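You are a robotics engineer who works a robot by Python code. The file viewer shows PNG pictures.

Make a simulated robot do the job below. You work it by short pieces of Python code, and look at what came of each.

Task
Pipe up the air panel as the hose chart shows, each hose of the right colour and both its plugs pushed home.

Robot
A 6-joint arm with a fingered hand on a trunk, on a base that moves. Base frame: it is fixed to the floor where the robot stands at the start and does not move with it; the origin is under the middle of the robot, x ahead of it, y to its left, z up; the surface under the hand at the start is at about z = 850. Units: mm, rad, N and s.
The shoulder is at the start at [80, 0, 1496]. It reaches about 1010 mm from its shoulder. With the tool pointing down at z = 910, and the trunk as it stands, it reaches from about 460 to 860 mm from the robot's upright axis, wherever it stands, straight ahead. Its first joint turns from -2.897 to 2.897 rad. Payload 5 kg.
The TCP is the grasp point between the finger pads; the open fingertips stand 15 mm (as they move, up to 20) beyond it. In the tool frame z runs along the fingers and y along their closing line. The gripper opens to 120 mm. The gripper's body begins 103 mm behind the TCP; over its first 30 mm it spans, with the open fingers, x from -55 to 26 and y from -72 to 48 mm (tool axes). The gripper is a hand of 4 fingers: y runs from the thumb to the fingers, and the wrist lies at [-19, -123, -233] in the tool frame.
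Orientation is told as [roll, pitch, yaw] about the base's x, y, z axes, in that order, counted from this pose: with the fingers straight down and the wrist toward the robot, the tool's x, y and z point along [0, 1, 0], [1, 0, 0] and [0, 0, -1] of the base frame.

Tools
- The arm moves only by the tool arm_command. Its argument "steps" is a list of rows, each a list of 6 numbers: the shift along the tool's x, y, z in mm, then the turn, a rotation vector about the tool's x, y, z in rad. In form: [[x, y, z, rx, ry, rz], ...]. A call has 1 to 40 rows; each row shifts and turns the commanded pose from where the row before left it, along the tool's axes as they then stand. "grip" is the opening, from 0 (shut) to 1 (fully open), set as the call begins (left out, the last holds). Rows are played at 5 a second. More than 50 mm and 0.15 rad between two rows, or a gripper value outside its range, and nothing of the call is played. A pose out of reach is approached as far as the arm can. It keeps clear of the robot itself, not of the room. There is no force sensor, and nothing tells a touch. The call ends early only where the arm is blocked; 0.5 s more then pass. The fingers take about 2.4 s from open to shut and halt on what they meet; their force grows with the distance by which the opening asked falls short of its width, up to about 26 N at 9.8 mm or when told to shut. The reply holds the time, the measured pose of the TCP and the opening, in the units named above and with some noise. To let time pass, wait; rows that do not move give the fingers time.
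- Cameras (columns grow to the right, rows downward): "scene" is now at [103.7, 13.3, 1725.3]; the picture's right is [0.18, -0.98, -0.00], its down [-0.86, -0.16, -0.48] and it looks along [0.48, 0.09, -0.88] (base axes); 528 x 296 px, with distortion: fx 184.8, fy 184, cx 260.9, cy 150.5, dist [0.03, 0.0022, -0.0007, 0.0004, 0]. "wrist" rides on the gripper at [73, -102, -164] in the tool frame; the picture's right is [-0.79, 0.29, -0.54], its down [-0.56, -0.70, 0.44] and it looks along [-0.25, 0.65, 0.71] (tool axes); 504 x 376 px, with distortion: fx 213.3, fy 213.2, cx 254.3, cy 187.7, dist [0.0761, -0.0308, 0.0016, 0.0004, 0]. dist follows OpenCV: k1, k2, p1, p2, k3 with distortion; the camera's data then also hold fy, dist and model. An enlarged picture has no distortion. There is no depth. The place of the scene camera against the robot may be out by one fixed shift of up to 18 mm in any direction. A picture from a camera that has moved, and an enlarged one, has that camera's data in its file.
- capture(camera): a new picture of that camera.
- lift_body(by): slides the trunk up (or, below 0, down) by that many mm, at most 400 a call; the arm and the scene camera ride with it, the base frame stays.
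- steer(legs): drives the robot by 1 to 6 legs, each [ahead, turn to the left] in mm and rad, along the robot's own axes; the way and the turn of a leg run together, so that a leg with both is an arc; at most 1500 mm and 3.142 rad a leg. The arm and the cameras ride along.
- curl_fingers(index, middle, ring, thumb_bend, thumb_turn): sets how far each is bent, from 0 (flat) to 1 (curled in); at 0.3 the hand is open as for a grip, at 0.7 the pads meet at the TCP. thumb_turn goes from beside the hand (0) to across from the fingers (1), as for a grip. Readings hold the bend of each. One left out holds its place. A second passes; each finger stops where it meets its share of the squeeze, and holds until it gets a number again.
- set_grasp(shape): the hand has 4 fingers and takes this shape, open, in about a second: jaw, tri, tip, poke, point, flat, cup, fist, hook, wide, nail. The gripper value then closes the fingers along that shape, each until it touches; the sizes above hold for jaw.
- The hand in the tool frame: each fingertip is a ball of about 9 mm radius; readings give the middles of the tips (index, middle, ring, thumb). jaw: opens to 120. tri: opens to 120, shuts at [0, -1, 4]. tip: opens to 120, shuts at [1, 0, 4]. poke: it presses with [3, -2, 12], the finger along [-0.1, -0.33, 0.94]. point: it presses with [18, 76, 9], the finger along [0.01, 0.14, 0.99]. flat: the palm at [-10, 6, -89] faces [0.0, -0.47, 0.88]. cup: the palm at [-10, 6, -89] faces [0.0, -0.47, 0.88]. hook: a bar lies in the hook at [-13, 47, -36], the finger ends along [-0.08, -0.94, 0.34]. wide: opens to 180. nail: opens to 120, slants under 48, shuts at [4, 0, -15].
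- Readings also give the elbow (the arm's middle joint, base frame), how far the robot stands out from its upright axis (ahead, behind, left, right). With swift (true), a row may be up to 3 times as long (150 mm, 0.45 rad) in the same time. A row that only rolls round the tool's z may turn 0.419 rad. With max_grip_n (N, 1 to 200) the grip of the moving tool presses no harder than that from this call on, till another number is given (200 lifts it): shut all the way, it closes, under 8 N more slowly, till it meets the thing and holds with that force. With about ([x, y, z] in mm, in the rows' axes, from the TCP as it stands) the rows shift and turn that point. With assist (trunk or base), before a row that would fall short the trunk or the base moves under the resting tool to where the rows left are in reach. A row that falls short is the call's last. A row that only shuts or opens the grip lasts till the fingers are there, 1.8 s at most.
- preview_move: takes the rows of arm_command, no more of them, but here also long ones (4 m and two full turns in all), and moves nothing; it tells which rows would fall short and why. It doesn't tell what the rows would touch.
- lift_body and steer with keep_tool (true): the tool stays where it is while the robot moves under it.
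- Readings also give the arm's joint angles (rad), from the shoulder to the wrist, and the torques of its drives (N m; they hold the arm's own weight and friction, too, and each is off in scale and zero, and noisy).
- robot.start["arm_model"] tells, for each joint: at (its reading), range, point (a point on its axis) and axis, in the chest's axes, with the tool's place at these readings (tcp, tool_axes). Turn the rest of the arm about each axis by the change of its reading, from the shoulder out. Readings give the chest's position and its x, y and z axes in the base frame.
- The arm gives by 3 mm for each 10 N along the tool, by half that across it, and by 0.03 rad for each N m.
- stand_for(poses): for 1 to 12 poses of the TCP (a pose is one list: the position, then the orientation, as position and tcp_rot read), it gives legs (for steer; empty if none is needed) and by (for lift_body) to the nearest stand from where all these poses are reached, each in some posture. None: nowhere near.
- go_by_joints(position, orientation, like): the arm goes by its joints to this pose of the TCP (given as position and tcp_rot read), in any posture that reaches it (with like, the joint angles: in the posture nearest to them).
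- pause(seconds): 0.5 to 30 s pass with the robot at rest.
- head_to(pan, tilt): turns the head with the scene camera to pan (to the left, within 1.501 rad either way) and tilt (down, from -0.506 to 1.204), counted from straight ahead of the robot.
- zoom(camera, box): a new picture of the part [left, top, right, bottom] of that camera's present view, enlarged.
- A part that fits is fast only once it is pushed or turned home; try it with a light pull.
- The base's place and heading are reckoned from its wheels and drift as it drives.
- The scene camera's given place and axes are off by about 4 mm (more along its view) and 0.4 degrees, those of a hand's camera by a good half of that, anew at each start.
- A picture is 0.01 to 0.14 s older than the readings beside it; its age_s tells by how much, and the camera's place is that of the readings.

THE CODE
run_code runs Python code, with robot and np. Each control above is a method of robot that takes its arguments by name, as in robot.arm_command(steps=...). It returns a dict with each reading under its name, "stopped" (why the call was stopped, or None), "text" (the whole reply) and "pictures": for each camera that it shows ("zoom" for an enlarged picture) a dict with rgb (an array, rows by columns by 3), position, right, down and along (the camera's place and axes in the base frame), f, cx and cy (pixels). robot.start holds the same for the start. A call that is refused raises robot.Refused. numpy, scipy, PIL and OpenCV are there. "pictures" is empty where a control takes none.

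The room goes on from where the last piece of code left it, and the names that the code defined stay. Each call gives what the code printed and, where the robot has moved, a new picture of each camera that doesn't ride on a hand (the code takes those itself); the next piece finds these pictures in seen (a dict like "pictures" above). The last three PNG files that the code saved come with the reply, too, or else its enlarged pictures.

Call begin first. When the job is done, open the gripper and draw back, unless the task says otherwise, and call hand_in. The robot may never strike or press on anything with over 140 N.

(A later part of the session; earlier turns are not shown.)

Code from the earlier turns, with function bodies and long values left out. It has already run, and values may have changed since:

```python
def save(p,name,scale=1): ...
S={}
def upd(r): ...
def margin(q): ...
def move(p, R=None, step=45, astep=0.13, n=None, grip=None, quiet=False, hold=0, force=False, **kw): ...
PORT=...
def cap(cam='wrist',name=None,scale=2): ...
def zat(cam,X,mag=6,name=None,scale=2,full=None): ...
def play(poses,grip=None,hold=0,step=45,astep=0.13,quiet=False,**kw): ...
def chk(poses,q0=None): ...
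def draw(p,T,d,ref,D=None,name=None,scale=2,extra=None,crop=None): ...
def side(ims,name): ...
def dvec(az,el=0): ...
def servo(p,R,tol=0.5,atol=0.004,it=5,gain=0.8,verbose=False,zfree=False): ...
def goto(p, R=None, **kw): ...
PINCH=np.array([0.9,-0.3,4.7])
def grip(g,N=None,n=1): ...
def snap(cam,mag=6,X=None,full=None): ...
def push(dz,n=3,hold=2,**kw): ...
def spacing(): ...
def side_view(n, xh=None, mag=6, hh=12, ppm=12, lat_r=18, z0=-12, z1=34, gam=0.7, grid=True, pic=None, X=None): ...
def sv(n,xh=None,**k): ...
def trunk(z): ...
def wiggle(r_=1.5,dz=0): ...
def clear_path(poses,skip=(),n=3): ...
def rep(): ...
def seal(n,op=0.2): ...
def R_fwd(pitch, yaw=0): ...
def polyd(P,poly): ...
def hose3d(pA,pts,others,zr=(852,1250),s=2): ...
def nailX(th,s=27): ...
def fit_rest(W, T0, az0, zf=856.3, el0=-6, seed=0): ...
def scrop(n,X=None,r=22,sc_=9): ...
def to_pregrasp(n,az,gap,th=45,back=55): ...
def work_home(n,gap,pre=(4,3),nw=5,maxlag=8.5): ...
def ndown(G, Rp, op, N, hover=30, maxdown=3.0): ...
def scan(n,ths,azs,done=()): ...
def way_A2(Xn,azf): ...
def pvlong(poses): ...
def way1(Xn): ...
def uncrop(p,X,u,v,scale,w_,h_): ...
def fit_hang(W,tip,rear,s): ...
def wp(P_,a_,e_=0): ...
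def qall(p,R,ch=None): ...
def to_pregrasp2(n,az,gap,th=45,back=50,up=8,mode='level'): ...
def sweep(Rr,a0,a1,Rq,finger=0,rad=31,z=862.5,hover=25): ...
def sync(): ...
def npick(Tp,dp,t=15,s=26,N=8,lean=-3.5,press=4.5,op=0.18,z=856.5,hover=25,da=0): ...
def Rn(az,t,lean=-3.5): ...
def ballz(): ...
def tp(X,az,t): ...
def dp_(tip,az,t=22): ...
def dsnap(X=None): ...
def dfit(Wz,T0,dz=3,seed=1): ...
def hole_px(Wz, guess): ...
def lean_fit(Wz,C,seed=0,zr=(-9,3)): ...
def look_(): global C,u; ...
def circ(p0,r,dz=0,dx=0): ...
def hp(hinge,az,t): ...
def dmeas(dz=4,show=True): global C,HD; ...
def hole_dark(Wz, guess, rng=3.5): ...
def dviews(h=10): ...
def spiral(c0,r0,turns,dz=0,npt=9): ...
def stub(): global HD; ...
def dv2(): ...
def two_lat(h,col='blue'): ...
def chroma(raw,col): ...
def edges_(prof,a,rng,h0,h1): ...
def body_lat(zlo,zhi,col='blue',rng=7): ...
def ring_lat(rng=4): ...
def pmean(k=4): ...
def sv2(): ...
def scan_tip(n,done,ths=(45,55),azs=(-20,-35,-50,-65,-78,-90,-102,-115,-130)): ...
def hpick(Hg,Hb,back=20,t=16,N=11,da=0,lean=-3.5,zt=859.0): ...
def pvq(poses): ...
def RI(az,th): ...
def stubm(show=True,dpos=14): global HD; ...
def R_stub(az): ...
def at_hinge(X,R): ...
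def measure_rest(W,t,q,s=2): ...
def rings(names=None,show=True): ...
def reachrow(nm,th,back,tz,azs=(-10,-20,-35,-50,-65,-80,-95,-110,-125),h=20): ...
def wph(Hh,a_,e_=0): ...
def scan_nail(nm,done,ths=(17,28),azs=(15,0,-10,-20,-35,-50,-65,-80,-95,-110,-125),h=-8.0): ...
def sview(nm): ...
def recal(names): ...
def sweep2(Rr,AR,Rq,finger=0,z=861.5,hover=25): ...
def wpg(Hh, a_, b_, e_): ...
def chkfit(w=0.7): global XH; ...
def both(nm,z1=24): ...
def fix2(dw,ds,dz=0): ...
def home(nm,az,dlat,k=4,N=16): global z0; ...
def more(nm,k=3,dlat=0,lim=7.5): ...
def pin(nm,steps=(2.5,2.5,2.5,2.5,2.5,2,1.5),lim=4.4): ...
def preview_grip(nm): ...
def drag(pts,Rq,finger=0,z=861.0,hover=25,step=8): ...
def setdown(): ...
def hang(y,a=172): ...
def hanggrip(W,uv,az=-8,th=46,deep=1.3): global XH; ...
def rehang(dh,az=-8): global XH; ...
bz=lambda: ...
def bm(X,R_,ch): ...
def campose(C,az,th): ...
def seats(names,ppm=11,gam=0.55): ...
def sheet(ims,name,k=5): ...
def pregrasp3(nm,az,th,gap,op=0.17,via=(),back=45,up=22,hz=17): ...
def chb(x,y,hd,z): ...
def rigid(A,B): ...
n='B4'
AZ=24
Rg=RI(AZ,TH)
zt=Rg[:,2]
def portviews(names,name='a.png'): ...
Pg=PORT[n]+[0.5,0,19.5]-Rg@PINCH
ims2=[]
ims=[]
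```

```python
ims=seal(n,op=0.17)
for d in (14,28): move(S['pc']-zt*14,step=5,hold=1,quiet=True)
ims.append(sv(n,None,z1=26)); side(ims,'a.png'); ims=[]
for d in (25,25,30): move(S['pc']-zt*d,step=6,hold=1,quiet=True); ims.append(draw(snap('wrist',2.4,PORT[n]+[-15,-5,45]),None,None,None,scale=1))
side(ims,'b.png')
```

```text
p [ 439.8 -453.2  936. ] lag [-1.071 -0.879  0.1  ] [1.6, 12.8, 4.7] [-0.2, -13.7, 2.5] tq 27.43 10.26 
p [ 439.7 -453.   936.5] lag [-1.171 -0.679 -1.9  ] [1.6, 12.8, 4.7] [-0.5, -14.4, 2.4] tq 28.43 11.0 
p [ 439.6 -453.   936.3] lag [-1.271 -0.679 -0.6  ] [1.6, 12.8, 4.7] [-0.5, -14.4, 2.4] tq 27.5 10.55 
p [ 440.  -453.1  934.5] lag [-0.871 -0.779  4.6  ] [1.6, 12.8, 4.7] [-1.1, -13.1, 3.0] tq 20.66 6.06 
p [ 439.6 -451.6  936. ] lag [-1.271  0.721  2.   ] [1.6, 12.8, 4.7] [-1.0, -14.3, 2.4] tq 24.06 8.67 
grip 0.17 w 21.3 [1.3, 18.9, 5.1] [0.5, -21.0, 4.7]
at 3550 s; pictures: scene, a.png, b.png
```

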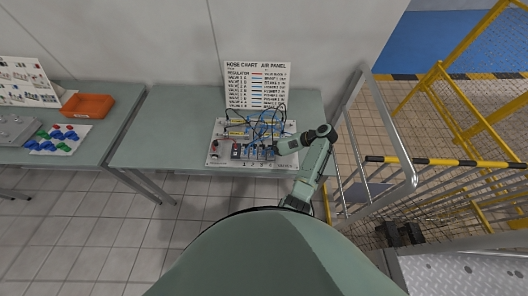

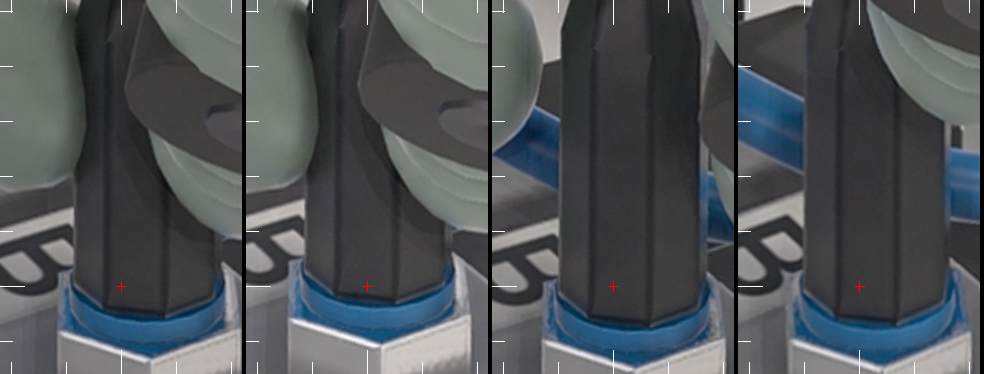

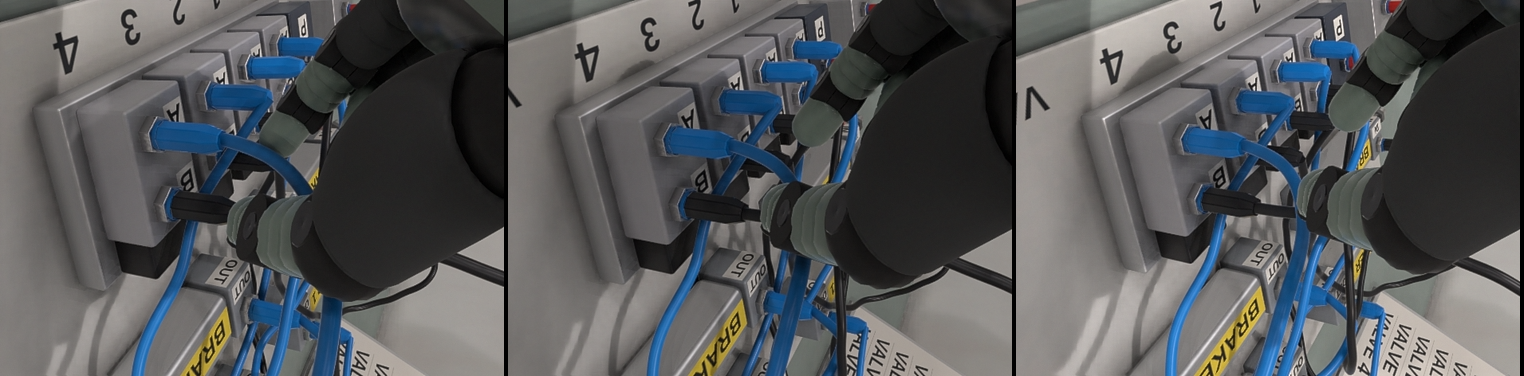

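```python
n='p2in'
poses=[(S['pc']+[-35,-10,60],RI(18,52)),(np.array([370,-480,1200.]),Rn(185,-35)),(np.array([480,-520,1260.]),Rn(150,-15)),(np.array([560,-560,1260.]),Rn(115,5))]
print(clear_path(poses),chk(poses)); ok=pvlong(poses)
for x in (-90,-65):
  for z_ in (1300,1360,1420):
    f=lambda P_,R_:(lambda q:'%.2f e%.2f'%(margin(q[0]),q[0][3]) if q else '--')(qall(P_,R_,chb(x,-392,0,z_)))
    print(x,z_,[f(PORT[n]+[0,0,14]-Rn(a_,40,0)@PINCH,Rn(a_,40,0)) for a_ in (100,108)],f(np.array([675,-620,1020.]),Rn(105,35,0)),f(np.array([680,-640,1200.]),Rn(105,15,0)))
```

```text
(78.3, 'port A4', 0) (np.float64(0.027744882945140326), array([ 0.39 ,  0.971,  0.   ,  1.096,  0.554, -1.592, -0.653]))
7 ok
-90 1300 ['0.45 e0.98', '0.41 e0.75'] 0.36 e0.63 0.15 e0.94
-90 1360 ['0.55 e0.82', '0.46 e0.49'] 0.43 e0.46 0.20 e1.00
-90 1420 ['0.50 e0.53', '--'] -- 0.26 e1.02
-65 1300 ['0.39 e1.12', '0.34 e0.93'] 0.27 e0.84 0.08 e1.09
-65 1360 ['0.49 e0.98', '0.45 e0.76'] 0.36 e0.74 0.13 e1.14
-65 1420 ['0.61 e0.77', '0.37 e0.40'] 0.48 e0.54 0.19 e1.15
at 3550 s; pictures: scene
```

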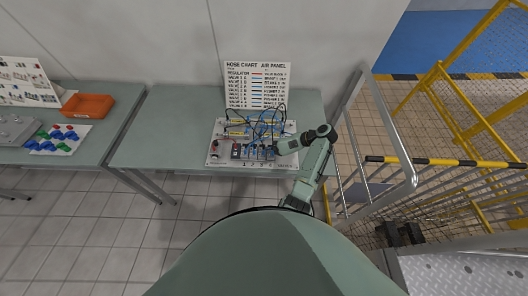

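```python
assert ok; play(poses,step=25,astep=0.1,hold=1)
r=upd(robot.steer(legs=[[175,0]],keep_tool=True)); print(r['stopped'],r['robot x, y, heading'],r['stands out'],S['p']); sync(); S['Rc']=S['R'].copy()
poses=[(np.array([670,-640,1230.]),Rn(105,12,0))]; print(clear_path(poses),chk(poses)[0]); assert pvlong(poses); play(poses,step=20,astep=0.08,hold=1,quiet=True)
trunk(1420); sync(); S['Rc']=S['R'].copy()
portviews(('reg','A1','A4','B4','b2in','p2in','p2out','p1in')); save(cap('wrist'),'b.png',2)
```

```text
at [ 559.7 -562.8 1263.4] err [-0.3 -2.8  3.4] [-0.001  0.005  0.001] w 20.9 q [0.393, 0.981, 0.0, 1.093, 0.553, -1.602, -0.651]
None [-69.8, -392.0, -0.009] [695.0, 296.0, 338.0, 338.0] [ 561.  -562.  1264.3]
(173.2, 'chart', 2) 0.1227295649167075
2 ok
trunk [-71.1, -390.7, 1418.5] tool off [-1.  -0.7  0.8] None
reg [ 0.55 -0.83] 58; A1 [ 0.22 -0.97] 63; A4 [-0.17 -0.99] 64; B4 [-0.16 -0.99] 61; b2in [-0.25 -0.97] 54; p2in [-0.22 -0.98] 50; p2out [-0.01 -1.  ] 50; p1in [ 0.31 -0.95] 48;
at 3564 s; pictures: scene, a.png, b.png
```

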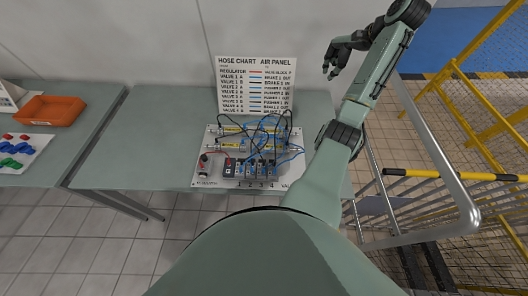

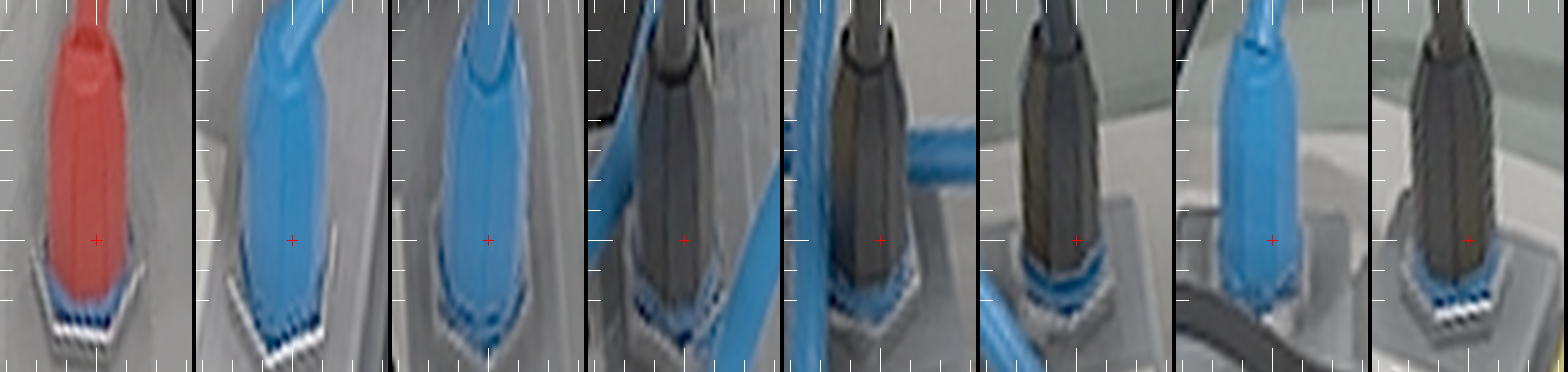

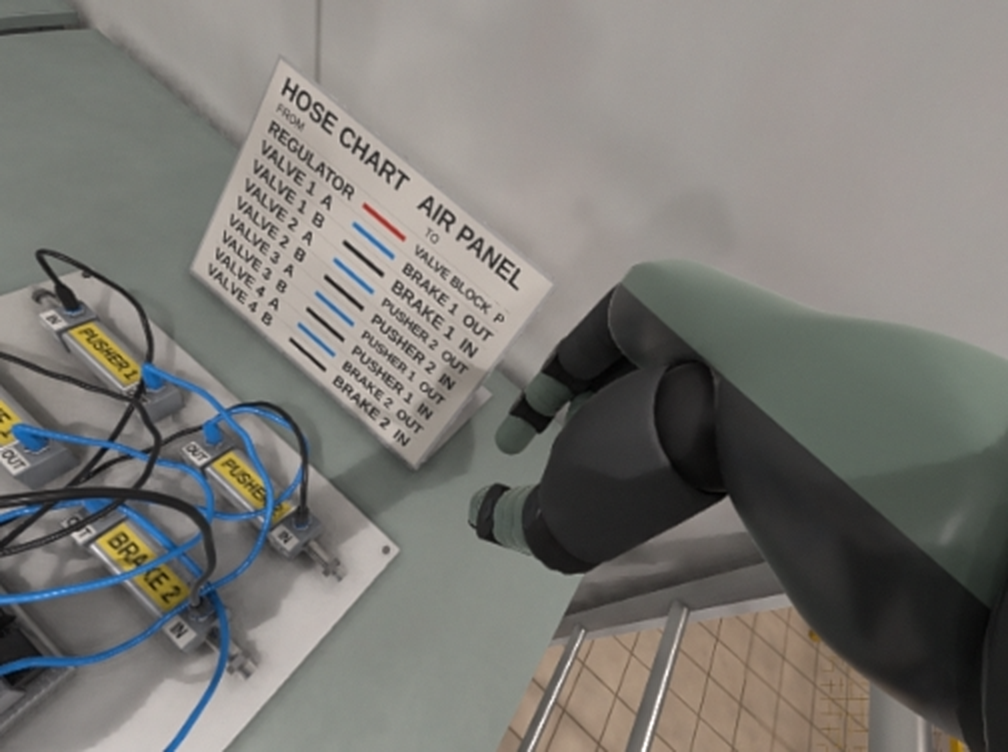

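```python
for k in PORT: PORT[k]=PORT[k]+[0,1.2,0]
AZ=105; Rg=Rn(AZ,40,0); zt=Rg[:,2]; Pg=PORT[n]+[0,0,2.3+16.5]-Rg@PINCH
poses=[(np.array([680,-630,1100.]),Rn(AZ,28,0)),(Pg-zt*90,Rg)]; print(clear_path(poses+[(Pg,Rg),(Pg-[0,0,5],Rg)],skip=(n,)),chk(poses)[0]); assert pvlong(poses)
play(poses[:1],step=18,astep=0.08,hold=1,quiet=True); trunk(1370); sync(); S['Rc']=S['R'].copy(); assert pvlong(poses[1:]+[(Pg,Rg),(Pg-[0,0,14],Rg)]); play(poses[1:],step=12,astep=0.06,hold=2)
side([sv(n,None,z1=45,lat_r=30,ppm=8),draw(cap('wrist'),None,None,None,scale=1.6)],'a.png'); print(S['sv']['lat'],S['sv']['el']); save(zat('scene',PORT[n]+[-30,-40,60],3.5),'b.png',1.6)
```

```text
(11.0, 'p2', 3) -9
3 would fall short: row 3 (row 3: the arm is stretched; short by 5.0 mm and 0.017 rad; another posture of the arm reaches the last pose; with assist the robot looks for a place from which the rows are in reach)
fingertips at the last pose, as now bent (base frame): [[698.0, -572.0, 994.0], [687.0, -62
Traceback (most recent call last):
  File "code665", line 3, in <module>
    poses=[(np.array([680,-630,1100.]),Rn(AZ,28,0)),(Pg-zt*90,Rg)]; print(clear_path(poses+[(Pg,Rg),(Pg-[0,0,5],Rg)],skip=(n,)),chk(poses)[0]); assert pvlong(poses)
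                                                                                                                                                       ~~~~~~^^^^^^^
AssertionError
at 3564 s; pictures: scene
```

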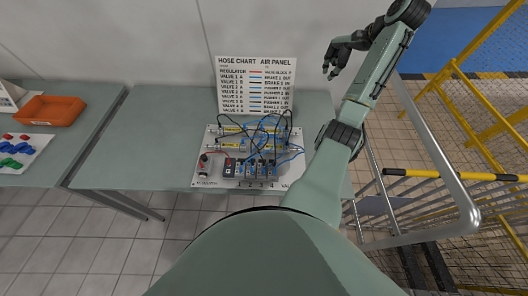

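```python
AZ=102; Rg=Rn(AZ,40,0); zt=Rg[:,2]; Pg=PORT[n]+[0,0,2.3+16.5]-Rg@PINCH
poses=[(np.array([672,-620,1100.]),Rn(AZ,28,0)),(Pg-zt*90,Rg)]
assert pvlong(poses[:1]); play(poses[:1],step=18,astep=0.08,hold=1,quiet=True); trunk(1345); sync(); S['Rc']=S['R'].copy(); print(chk(poses[1:]+[(Pg,Rg)]))
assert pvlong(poses[1:]+[(Pg,Rg),(Pg-[0,0,14],Rg)]); play(poses[1:],step=12,astep=0.06,hold=2)
side([sv(n,None,z1=45,lat_r=30,ppm=8),draw(cap('wrist'),None,None,None,scale=1.6)],'a.png'); print(S['sv']['lat'],S['sv']['el']); save(zat('scene',PORT[n]+[-30,-40,60],3.5),'b.png',1.6)
```

```text
2 ok
trunk [-71.4, -392.6, 1347.8] tool off [ 0.8 -0.2  0.8] None
(np.float64(0.30323154051491263), array([ 0.502,  0.771,  0.   ,  0.947,  0.899, -1.548, -0.418]))
3 ok
at [ 677.6 -582.3  996.6] err [ 1.122  0.371 -0.61 ] [-0.002 -0.005 -0.001] w 20.9 q [0.564, 0.942, 0.0, 0.813, 0.909, -1.614, -0.428]
[ 0.863 -0.505  0.   ] 60.59288277204635
at 3570 s; pictures: scene, a.png, b.png
```

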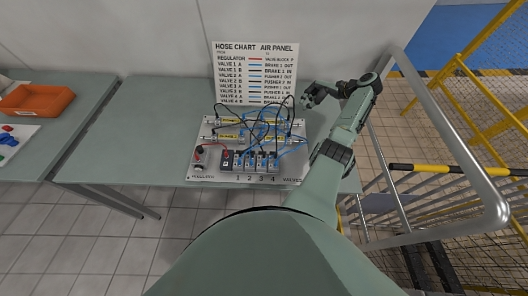

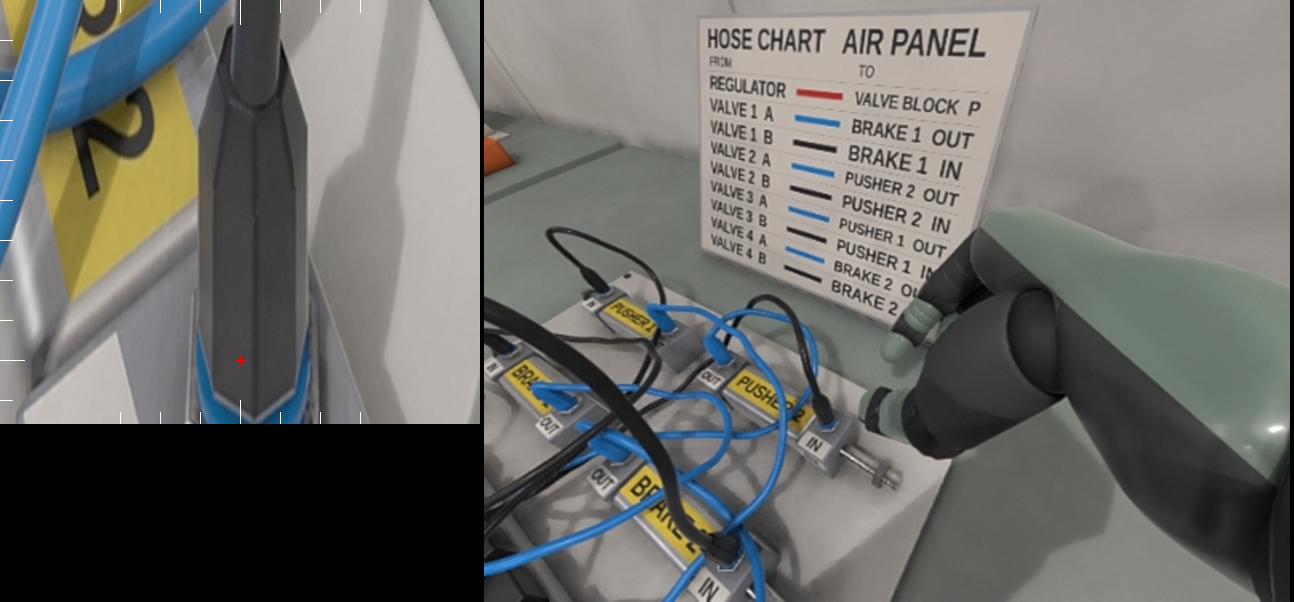

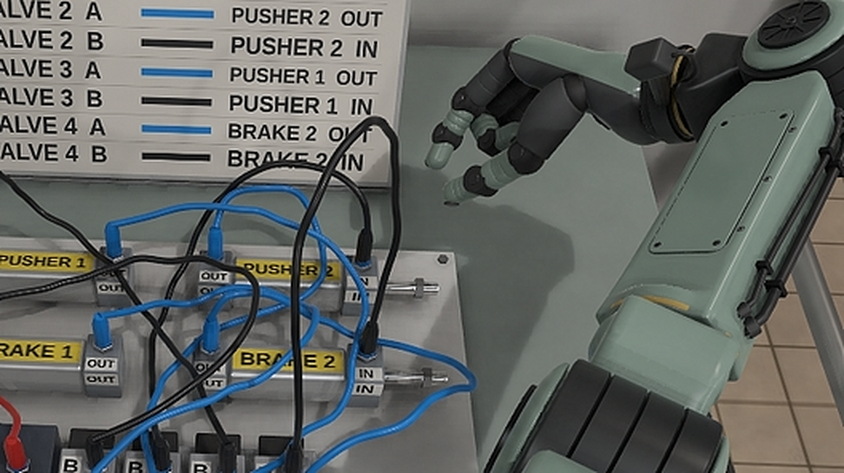

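```python
PORT[n]=PORT[n]+[1.4,-0.6,0]; Pg=PORT[n]+[0,0,2.3+16.5]-Rg@PINCH; grip(0.19,16,0)
goto(Pg-zt*30,Rg,step=8,hold=1,quiet=True); a0=sv(n,None,z1=45,z0=-18,lat_r=26,ppm=8)
goto(Pg-zt*12,Rg,step=5,hold=1,quiet=True); goto(Pg,Rg,step=4,hold=1,quiet=True); servo(Pg,Rg,tol=1.2,atol=.03,it=2)
a1=sv(n,None,z1=50,z0=-18,lat_r=26,ppm=8); print(S['sv']['lat'],S['sv']['el']); keep=dict(S['sv'])
Zs=zat('scene',PORT[n]+[0,0,20],6); b=side_view(n,None,z1=58,z0=-14,ppm=8,lat_r=28,pic=Zs,gam=0.6); print(S['sv']['lat'],S['sv']['el']); S['sv']=keep
side([a0,a1,b],'a.png'); print(pmean(3)+S['R']@PINCH-PORT[n]); print([ (S['p']+S['R']@np.array(S['r']['fingertips'][i])-PORT[n]).round(1) for i in range(4)])
```

```text
grip 0.19 w 23.0 [1.9, 20.6, 5.2] [0.1, -20.5, 3.6]
servo left [ 0.05   0.816 -0.534] [-0.006  0.002  0.003] its 0
[ 0.645 -0.764  0.   ] 59.11075516580852
[-0.215 -0.977  0.   ] 46.939372430020974
[ 0.001 -0.826 19.322]
[array([20.2,  4.5, 19.7]), array([  5.1, -49.4,  57.3]), array([  6.9, -71.4,  50.8]), array([-19.5,  -6.2,  19.6])]
at 3576 s; pictures: scene, a.png
```

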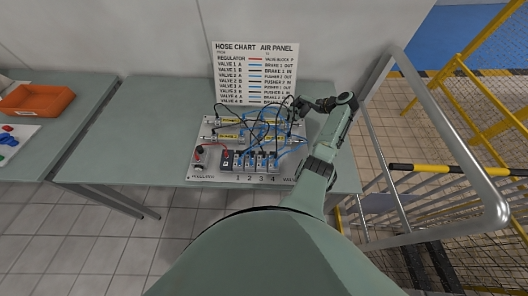

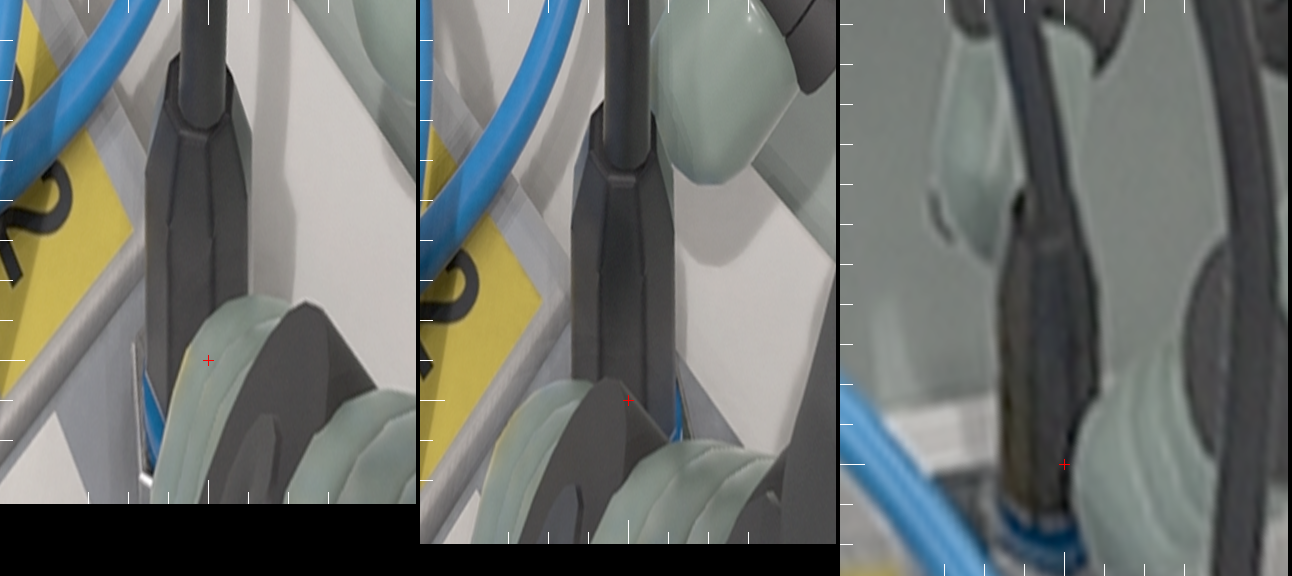

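```python
move(S['pc']+[0.5,2.8,0],step=2,hold=2,quiet=True)
a1=sv(n,None,z1=58,z0=-22,lat_r=26,ppm=8); keep=dict(S['sv'])
Zs=zat('scene',PORT[n]+[0,0,20],6); b=side_view(n,None,z1=58,z0=-22,ppm=8,lat_r=28,pic=Zs,gam=0.6); S['sv']=keep
side([a1,b],'a.png'); print(pmean(3)+S['R']@PINCH-PORT[n])
```

```text
[ 0.167  2.174 19.022]
at 3577 s; pictures: scene, a.png
```

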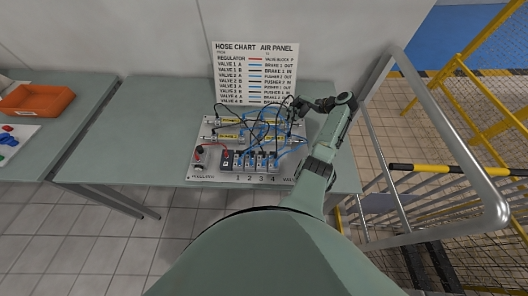

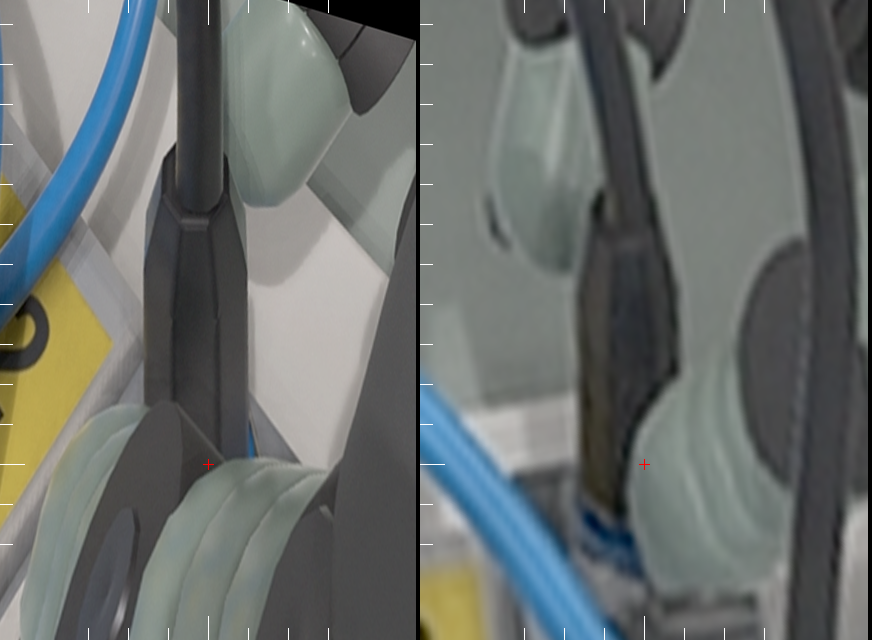

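```python
move(S['pc']+[1.3,0.5,0],hold=1,quiet=True); grip(0,16,2); print('spacing %.1f'%spacing()); z0=pmean(3)[2]
def scv(nm):
    Zs=zat('scene',PORT[nm]+[0,0,10],6); return side_view(nm,None,z1=45,z0=-20,ppm=8,lat_r=16,pic=Zs,gam=0.6)
ims=[scv(n)]
for dz in (3,2): push(dz,n=2,hold=1)
for i in range(4):
    lag=S['p'][2]-S['pc'][2]; wiggle(2.0,1.5 if lag<7 else 0.5); ims.append(scv(n))
    if spacing()<23: break
print('travel %.1f'%(z0-pmean(2)[2]),spacing()); side(ims,'a.png')
```

```text
grip 0 w 6.6 [1.7, 10.9, 5.4] [0.3, -16.4, 3.7]
spacing 27.4
p [ 668.5 -525.3  927.8] lag [ 2.059 -0.169  1.418] [1.7, 10.9, 5.4] [0.3, -16.4, 3.7] tq 26.93 8.35 
p [ 668.3 -525.6  927.4] lag [ 1.859 -0.469  3.018] [1.7, 10.9, 5.4] [0.5, -15.3, 4.0] tq 23.85 7.68 
p [ 667.9 -524.9  926.3] lag [1.459 0.231 3.418] [1.7, 10.9, 5.4] [0.5, -15.3, 4.0] tq 23.98 7.23 
p [ 667.9 -524.   925.1] lag [1.459 1.131 3.718] [1.7, 10.9, 5.4] [1.0, -16.2, 2.8] tq 22.9 6.74 
p [ 667.7 -524.6  925.4] lag [1.259 0.531 5.518] [1.7, 10.9, 5.4] [1.0, -16.2, 2.8] tq 23.35 6.89 
p [ 669.2 -525.7  924.8] lag [ 2.759 -0.569  6.418] [2.3, 9.5, 4.6] [1.0, -16.2, 2.8] tq 22.34 6.48 
travel 3.5 25.79573608176359
at 3593 s; pictures: scene, a.png
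```

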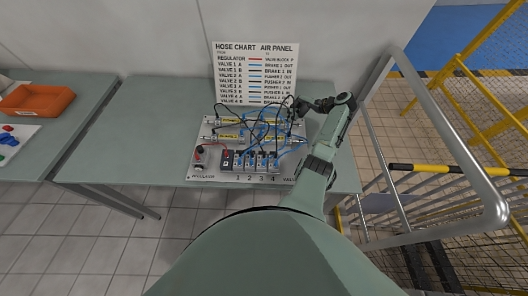

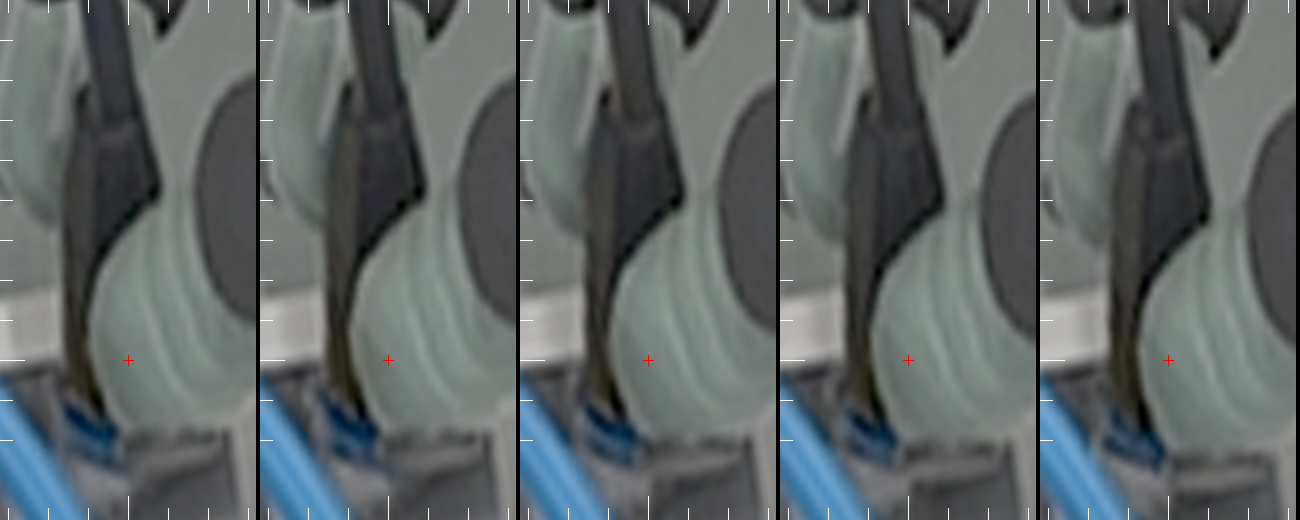

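```python
move(S['pc']+[1.2,0,0],quiet=True); ims=[]
for i in range(3):
    lag=S['p'][2]-S['pc'][2]; wiggle(2.0,1.2 if lag<7 else 0.4); ims.append(scv(n))
    if spacing()<23: break
print('travel %.1f'%(z0-pmean(2)[2]),spacing()); side(ims+[sv(n,None,z1=45,z0=-20,lat_r=22,ppm=8)],'a.png')
```

```text
p [ 669.5 -525.9  924.4] lag [ 1.859 -0.769  7.218] [2.3, 9.5, 4.6] [1.2, -16.6, 2.5] tq 21.14 6.13 
p [ 668.5 -525.   923.3] lag [0.859 0.131 6.518] [2.3, 9.5, 4.6] [1.2, -16.6, 2.5] tq 20.98 5.98 
p [ 668.7 -526.4  922. ] lag [ 1.059 -1.269  6.418] [2.3, 9.5, 4.6] [1.1, -16.2, 2.8] tq 20.17 5.31 
travel 6.3 25.79088986444632
at 3600 s; pictures: scene, a.png
```

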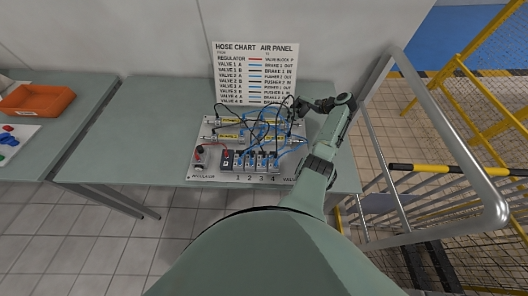

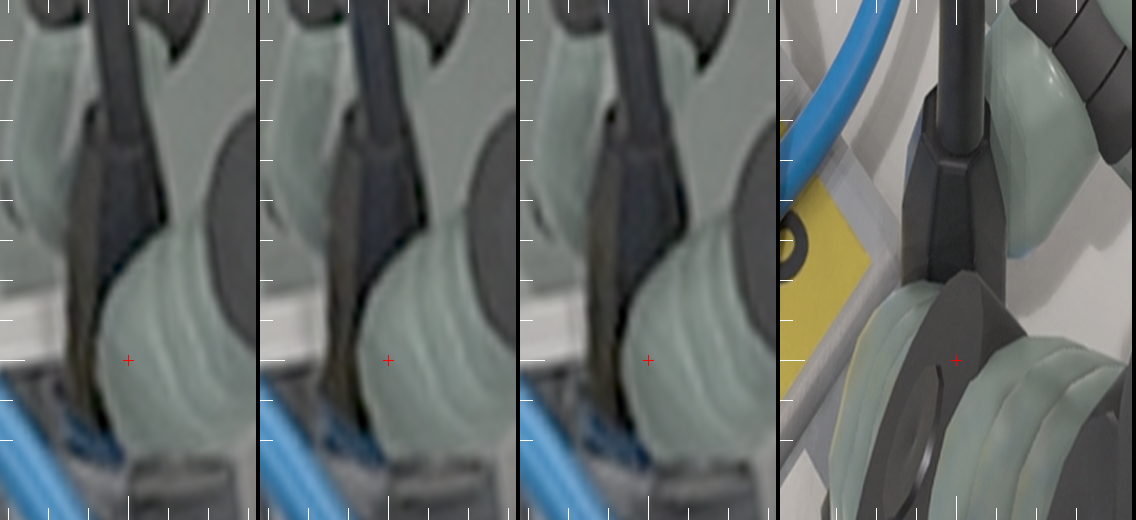

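```python
lag=S['p'][2]-S['pc'][2]; push(-(lag+2),n=3,hold=1); push(-2.5,n=2,hold=2); ims=[scv(n)]; push(1.5,n=2,hold=1)
push(7.5,n=3,hold=1); wiggle(1.2,0.5); ims.append(scv(n)); lag=S['p'][2]-S['pc'][2]; push(-lag+0.5,n=2,hold=1)
grip(0.19,None,1); move(S['pc']-zt*20,step=5,quiet=True); move(S['pc']-zt*60,step=10,hold=2,quiet=True); ims.append(scv(n)); side(ims,'a.png')
```

```text
p [ 668.  -525.3  922.6] lag [ 0.359 -0.169 -1.4  ] [2.3, 9.5, 4.6] [0.0, -16.6, 2.8] tq 26.52 9.29 
p [ 668.  -524.7  924.5] lag [ 0.359  0.431 -2.   ] [2.2, 11.0, 5.2] [-1.5, -15.7, 2.9] tq 29.1 9.67 
p [ 668.4 -524.8  924.1] lag [ 0.759  0.331 -0.9  ] [1.8, 9.9, 4.1] [-1.5, -15.7, 2.9] tq 27.68 9.29 
p [ 668.7 -526.2  922.2] lag [ 1.059 -1.069  4.7  ] [1.8, 9.9, 4.1] [0.7, -15.6, 4.1] tq 22.21 5.82 
p [ 668.4 -526.3  921.9] lag [ 0.759 -1.169  4.9  ] [1.8, 9.9, 4.1] [0.1, -14.3, 3.2] tq 21.97 6.34 
p [ 668.6 -526.1  922.4] lag [ 0.959 -0.969  1.   ] [1.8, 9.9, 4.1] [0.1, -14.3, 3.2] tq 25.22 8.43 
grip 0.19 w 22.9 [1.1, 20.3, 5.3] [0.6, -21.3, 3.9]
at 3613 s; pictures: scene, a.png
```

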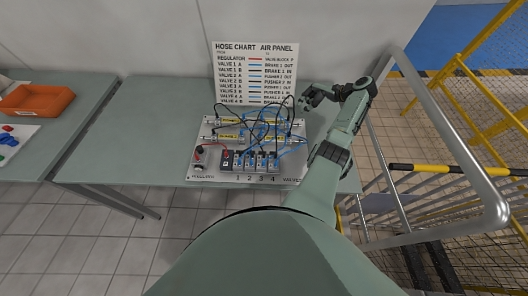

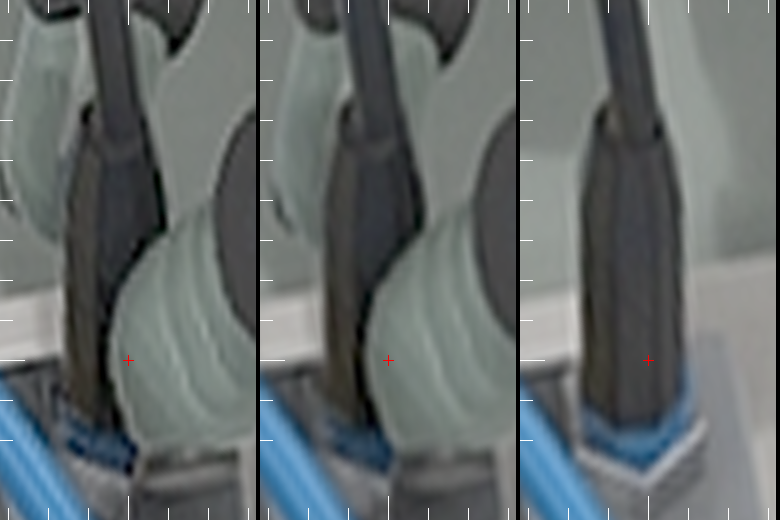

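```python
move(S['pc']+[0,-30,100],Rn(102,28,0),step=18,astep=0.08,quiet=True); trunk(1530); sync(); S['Rc']=S['R'].copy()
poses=[(np.array([650,-620,1240.]),Rn(105,12,0)),(np.array([560,-560,1265.]),Rn(115,5))]; print(chk(poses)[0]); assert pvlong(poses); play(poses,step=25,astep=0.1,quiet=True)
r=upd(robot.steer(legs=[[-180,0]],keep_tool=True)); print(r['stopped'],r['robot x, y, heading']); sync(); S['Rc']=S['R'].copy()
poses=[(np.array([480,-520,1260.]),Rn(150,-15)),(np.array([380,-480,1210.]),Rn(165,-45))]; print(chk(poses)[0]); assert pvlong(poses); play(poses,step=25,astep=0.1,quiet=True)
for x in (-250,-380,-450):
  for z_ in (1300,1400):
    f=lambda P_,R_:(lambda q:'%.2f e%.2f'%(margin(q[0]),q[0][3]) if q else '--')(qall(P_,R_,chb(x,-392,0,z_)))
    print(x,z_,[f(*campose(C,a_,10)) for C,a_ in (((150,-560,917),-15),((150,-470,917),-25),((150,-180,919),-42))])
```

```text
trunk [-72.5, -391.5, 1527.8] tool off [ 1.267  0.23  -1.484] None
-0.007610173189639635
3 ok
None [-252.9, -387.8, -0.007]
0.12613345842482282
4 ok
-250 1300 ['0.41 e2.16', '0.31 e2.26', '0.49 e2.08']
-250 1400 ['0.28 e1.92', '0.53 e2.01', '0.73 e1.84']
-380 1300 ['0.64 e1.85', '0.63 e1.94', '0.81 e1.76']
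-380 1400 ['0.31 e1.61', '0.63 e1.70', '1.04 e1.53']
-450 1300 ['0.60 e1.63', '0.85 e1.72', '1.03 e1.54']
-450 1400 ['0.26 e1.39', '0.59 e1.48', '1.26 e1.29']
at 3628 s; pictures: scene
```

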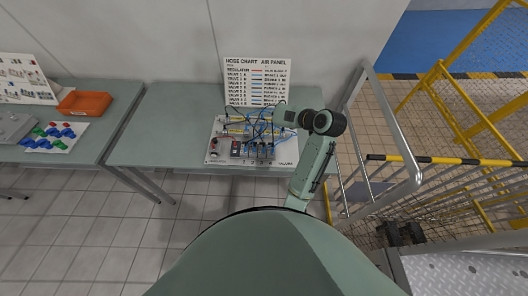

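```python
p_,R_=campose((150,-580,917),-15,10); print(p_)
poses=[(np.array([335,-510,1100.]),RI(-15,30))]; assert pvlong(poses); play(poses,step=22,astep=0.08,quiet=True)
trunk(1400); sync(); S['Rc']=S['R'].copy(); print(clear_path([(p_,R_)]),chk([(p_,R_)])[0]); assert pvlong([(p_,R_)]); move(p_,R_,step=18,astep=0.07,hold=3)
sheet(seats(['A2','A3','A4','B2','B3','B4','b2in','p2in','b2out','p2out']),'a.png')
```

```text
[ 344.649 -526.558  960.413]
2 ok
trunk [-252.0, -389.3, 1401.8] tool off [0.1 0.4 1.2] None
(59.6, 'valves', 1) 0.26554220676220286
2 ok
at [ 344.4 -525.4  960.6] err [-0.249  1.158  0.187] [0.004 0.003 0.004] w 22.9 margin 0.27
at 3635 s; pictures: scene, a.png
```

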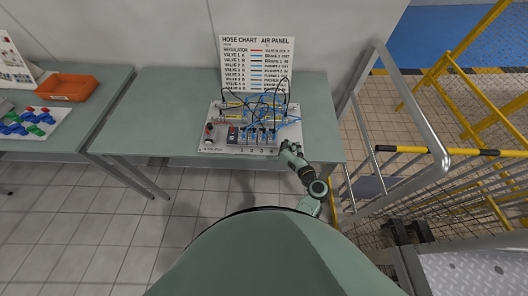

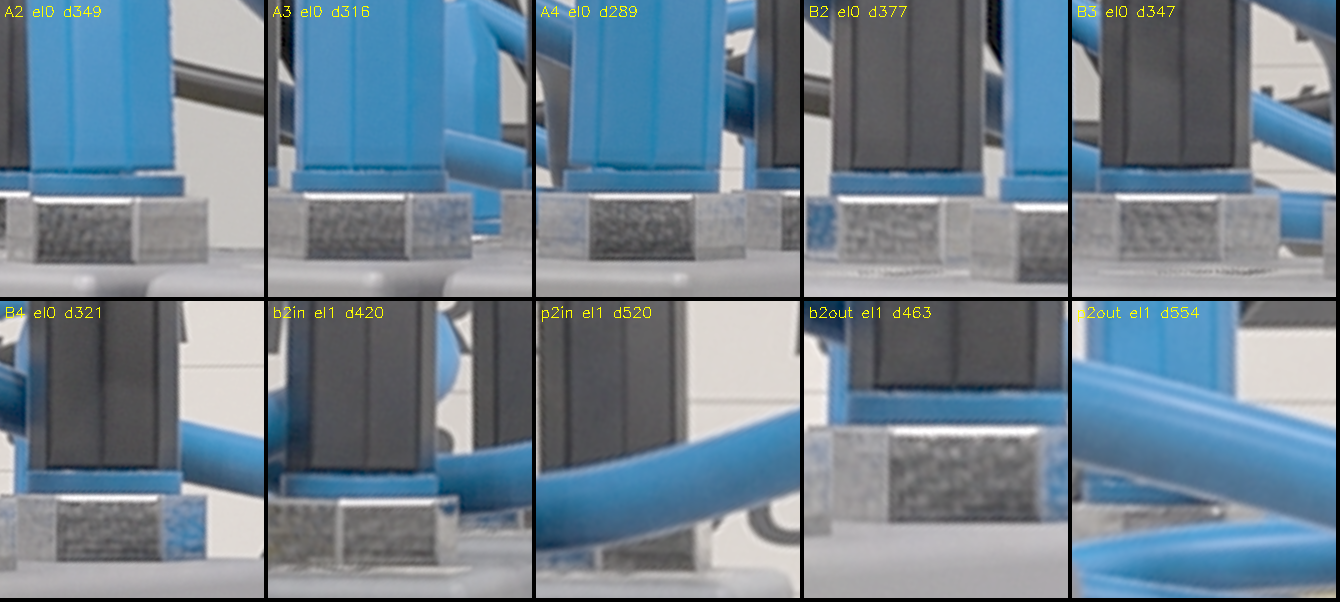

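```python
p_,R_=campose((170,-700,921),-8,10); print(p_,clear_path([(p_,R_)]),chk([(p_,R_)])[0])
if not pvlong([(p_,R_)]): trunk(1320); sync(); S['Rc']=S['R'].copy(); assert pvlong([(p_,R_)])
move(p_,R_,step=18,astep=0.07,hold=3)
sheet(seats(['b2in','p2in','b2out','p2out','p1out','b1out','A4','B4']),'a.png',k=4)
```

```text
[ 356.685 -623.234  964.413] (65.2, 'valves', 1) 0.17091932578770175
1 ok
at [ 356.8 -620.9  962.8] err [ 0.115  2.334 -1.613] [-0.001 -0.003  0.001] w 22.9 margin 0.17
at 3637 s; pictures: scene, a.png
```

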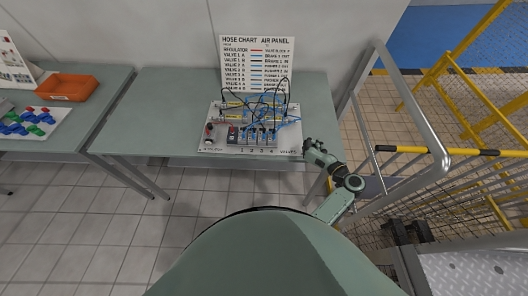

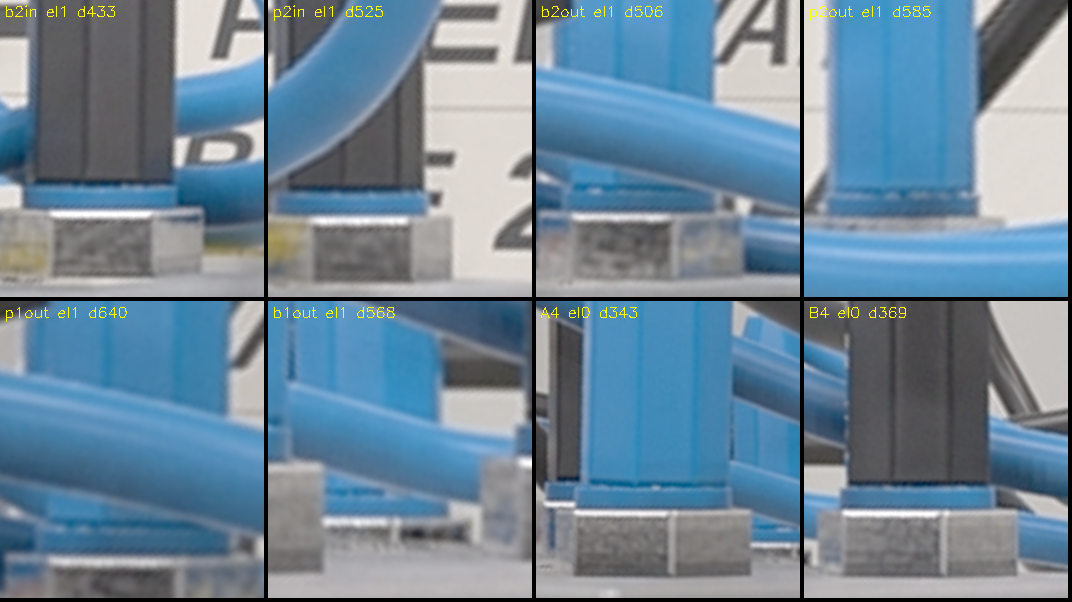

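```python
poses=[(np.array([320,-640,1040.]),RI(-25,25)),(np.array([270,-740,1120.]),RI(-50,40))]; print(clear_path(poses),chk(poses)[0]); assert pvlong(poses); play(poses,step=22,astep=0.08,hold=1)
upd(robot.set_grasp(shape='jaw')); grip(1.0,None,1); upd(robot.pause(seconds=10)); print(S['r']['stands out'])
a=zat('scene',np.array([540,-370,930.]),4.3); save(a,'a.png',2.6); b=zat('scene',np.array([840,-350,1020.]),5); save(b,'b.png',1.6)
```

```text
(110.5, 'panel', 0) 0.34025303324593814
3 ok
at [ 270.8 -738.6 1119.6] err [ 0.8  1.4 -0.4] [ 0.001 -0.003  0.006] w 22.9 q [0.894, 0.311, 0.0, 2.225, 0.674, -1.653, -1.529]
grip 1.0 w 112.8 [7.0, 65.2, 5.6] [0.4, -69.3, 1.8]
[606.0, 296.0, 338.0, 411.0]
at 3653 s; pictures: scene, a.png, b.png
```

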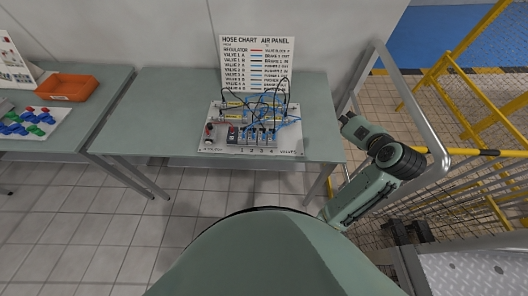

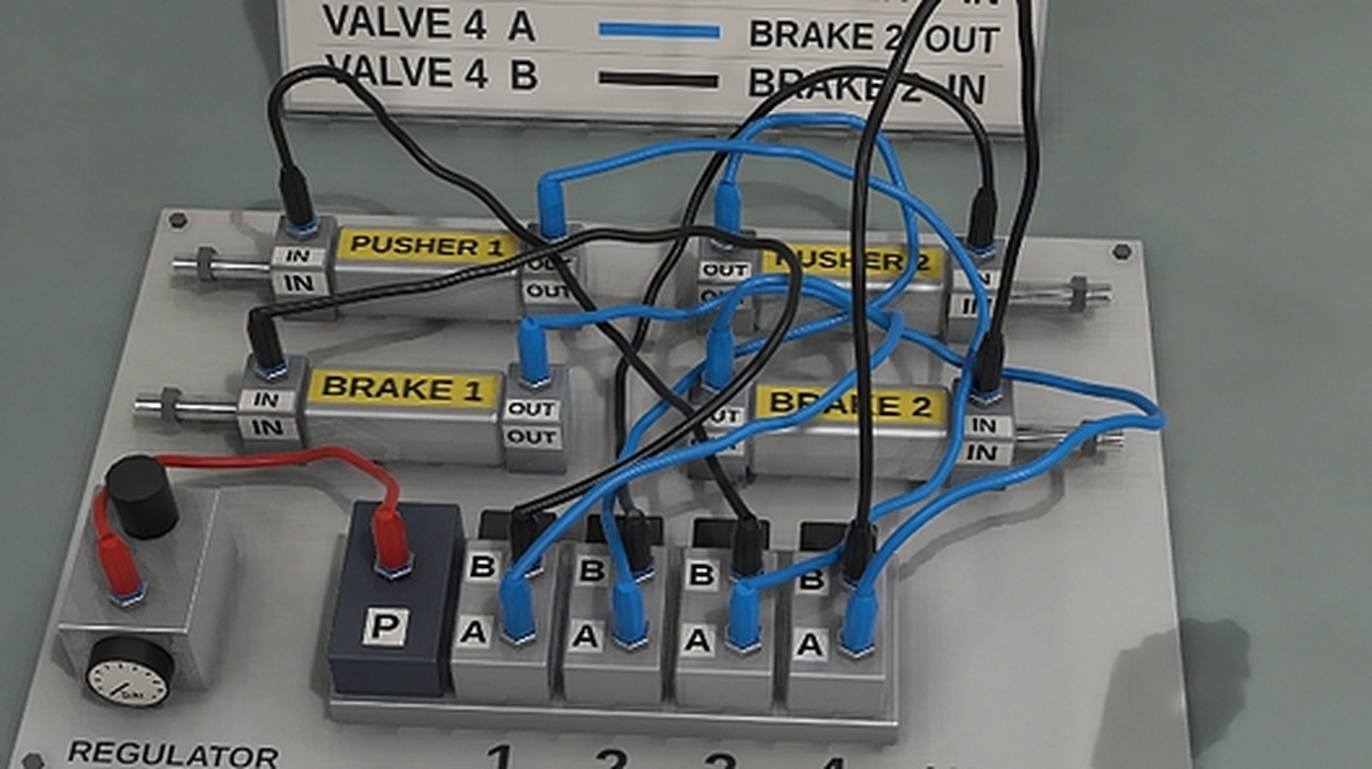

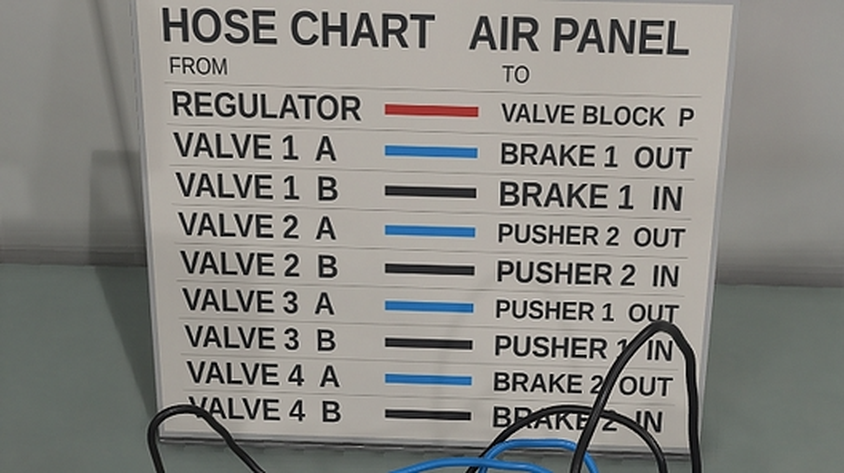

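Request:
hand_in()

```text
Handed in.
```

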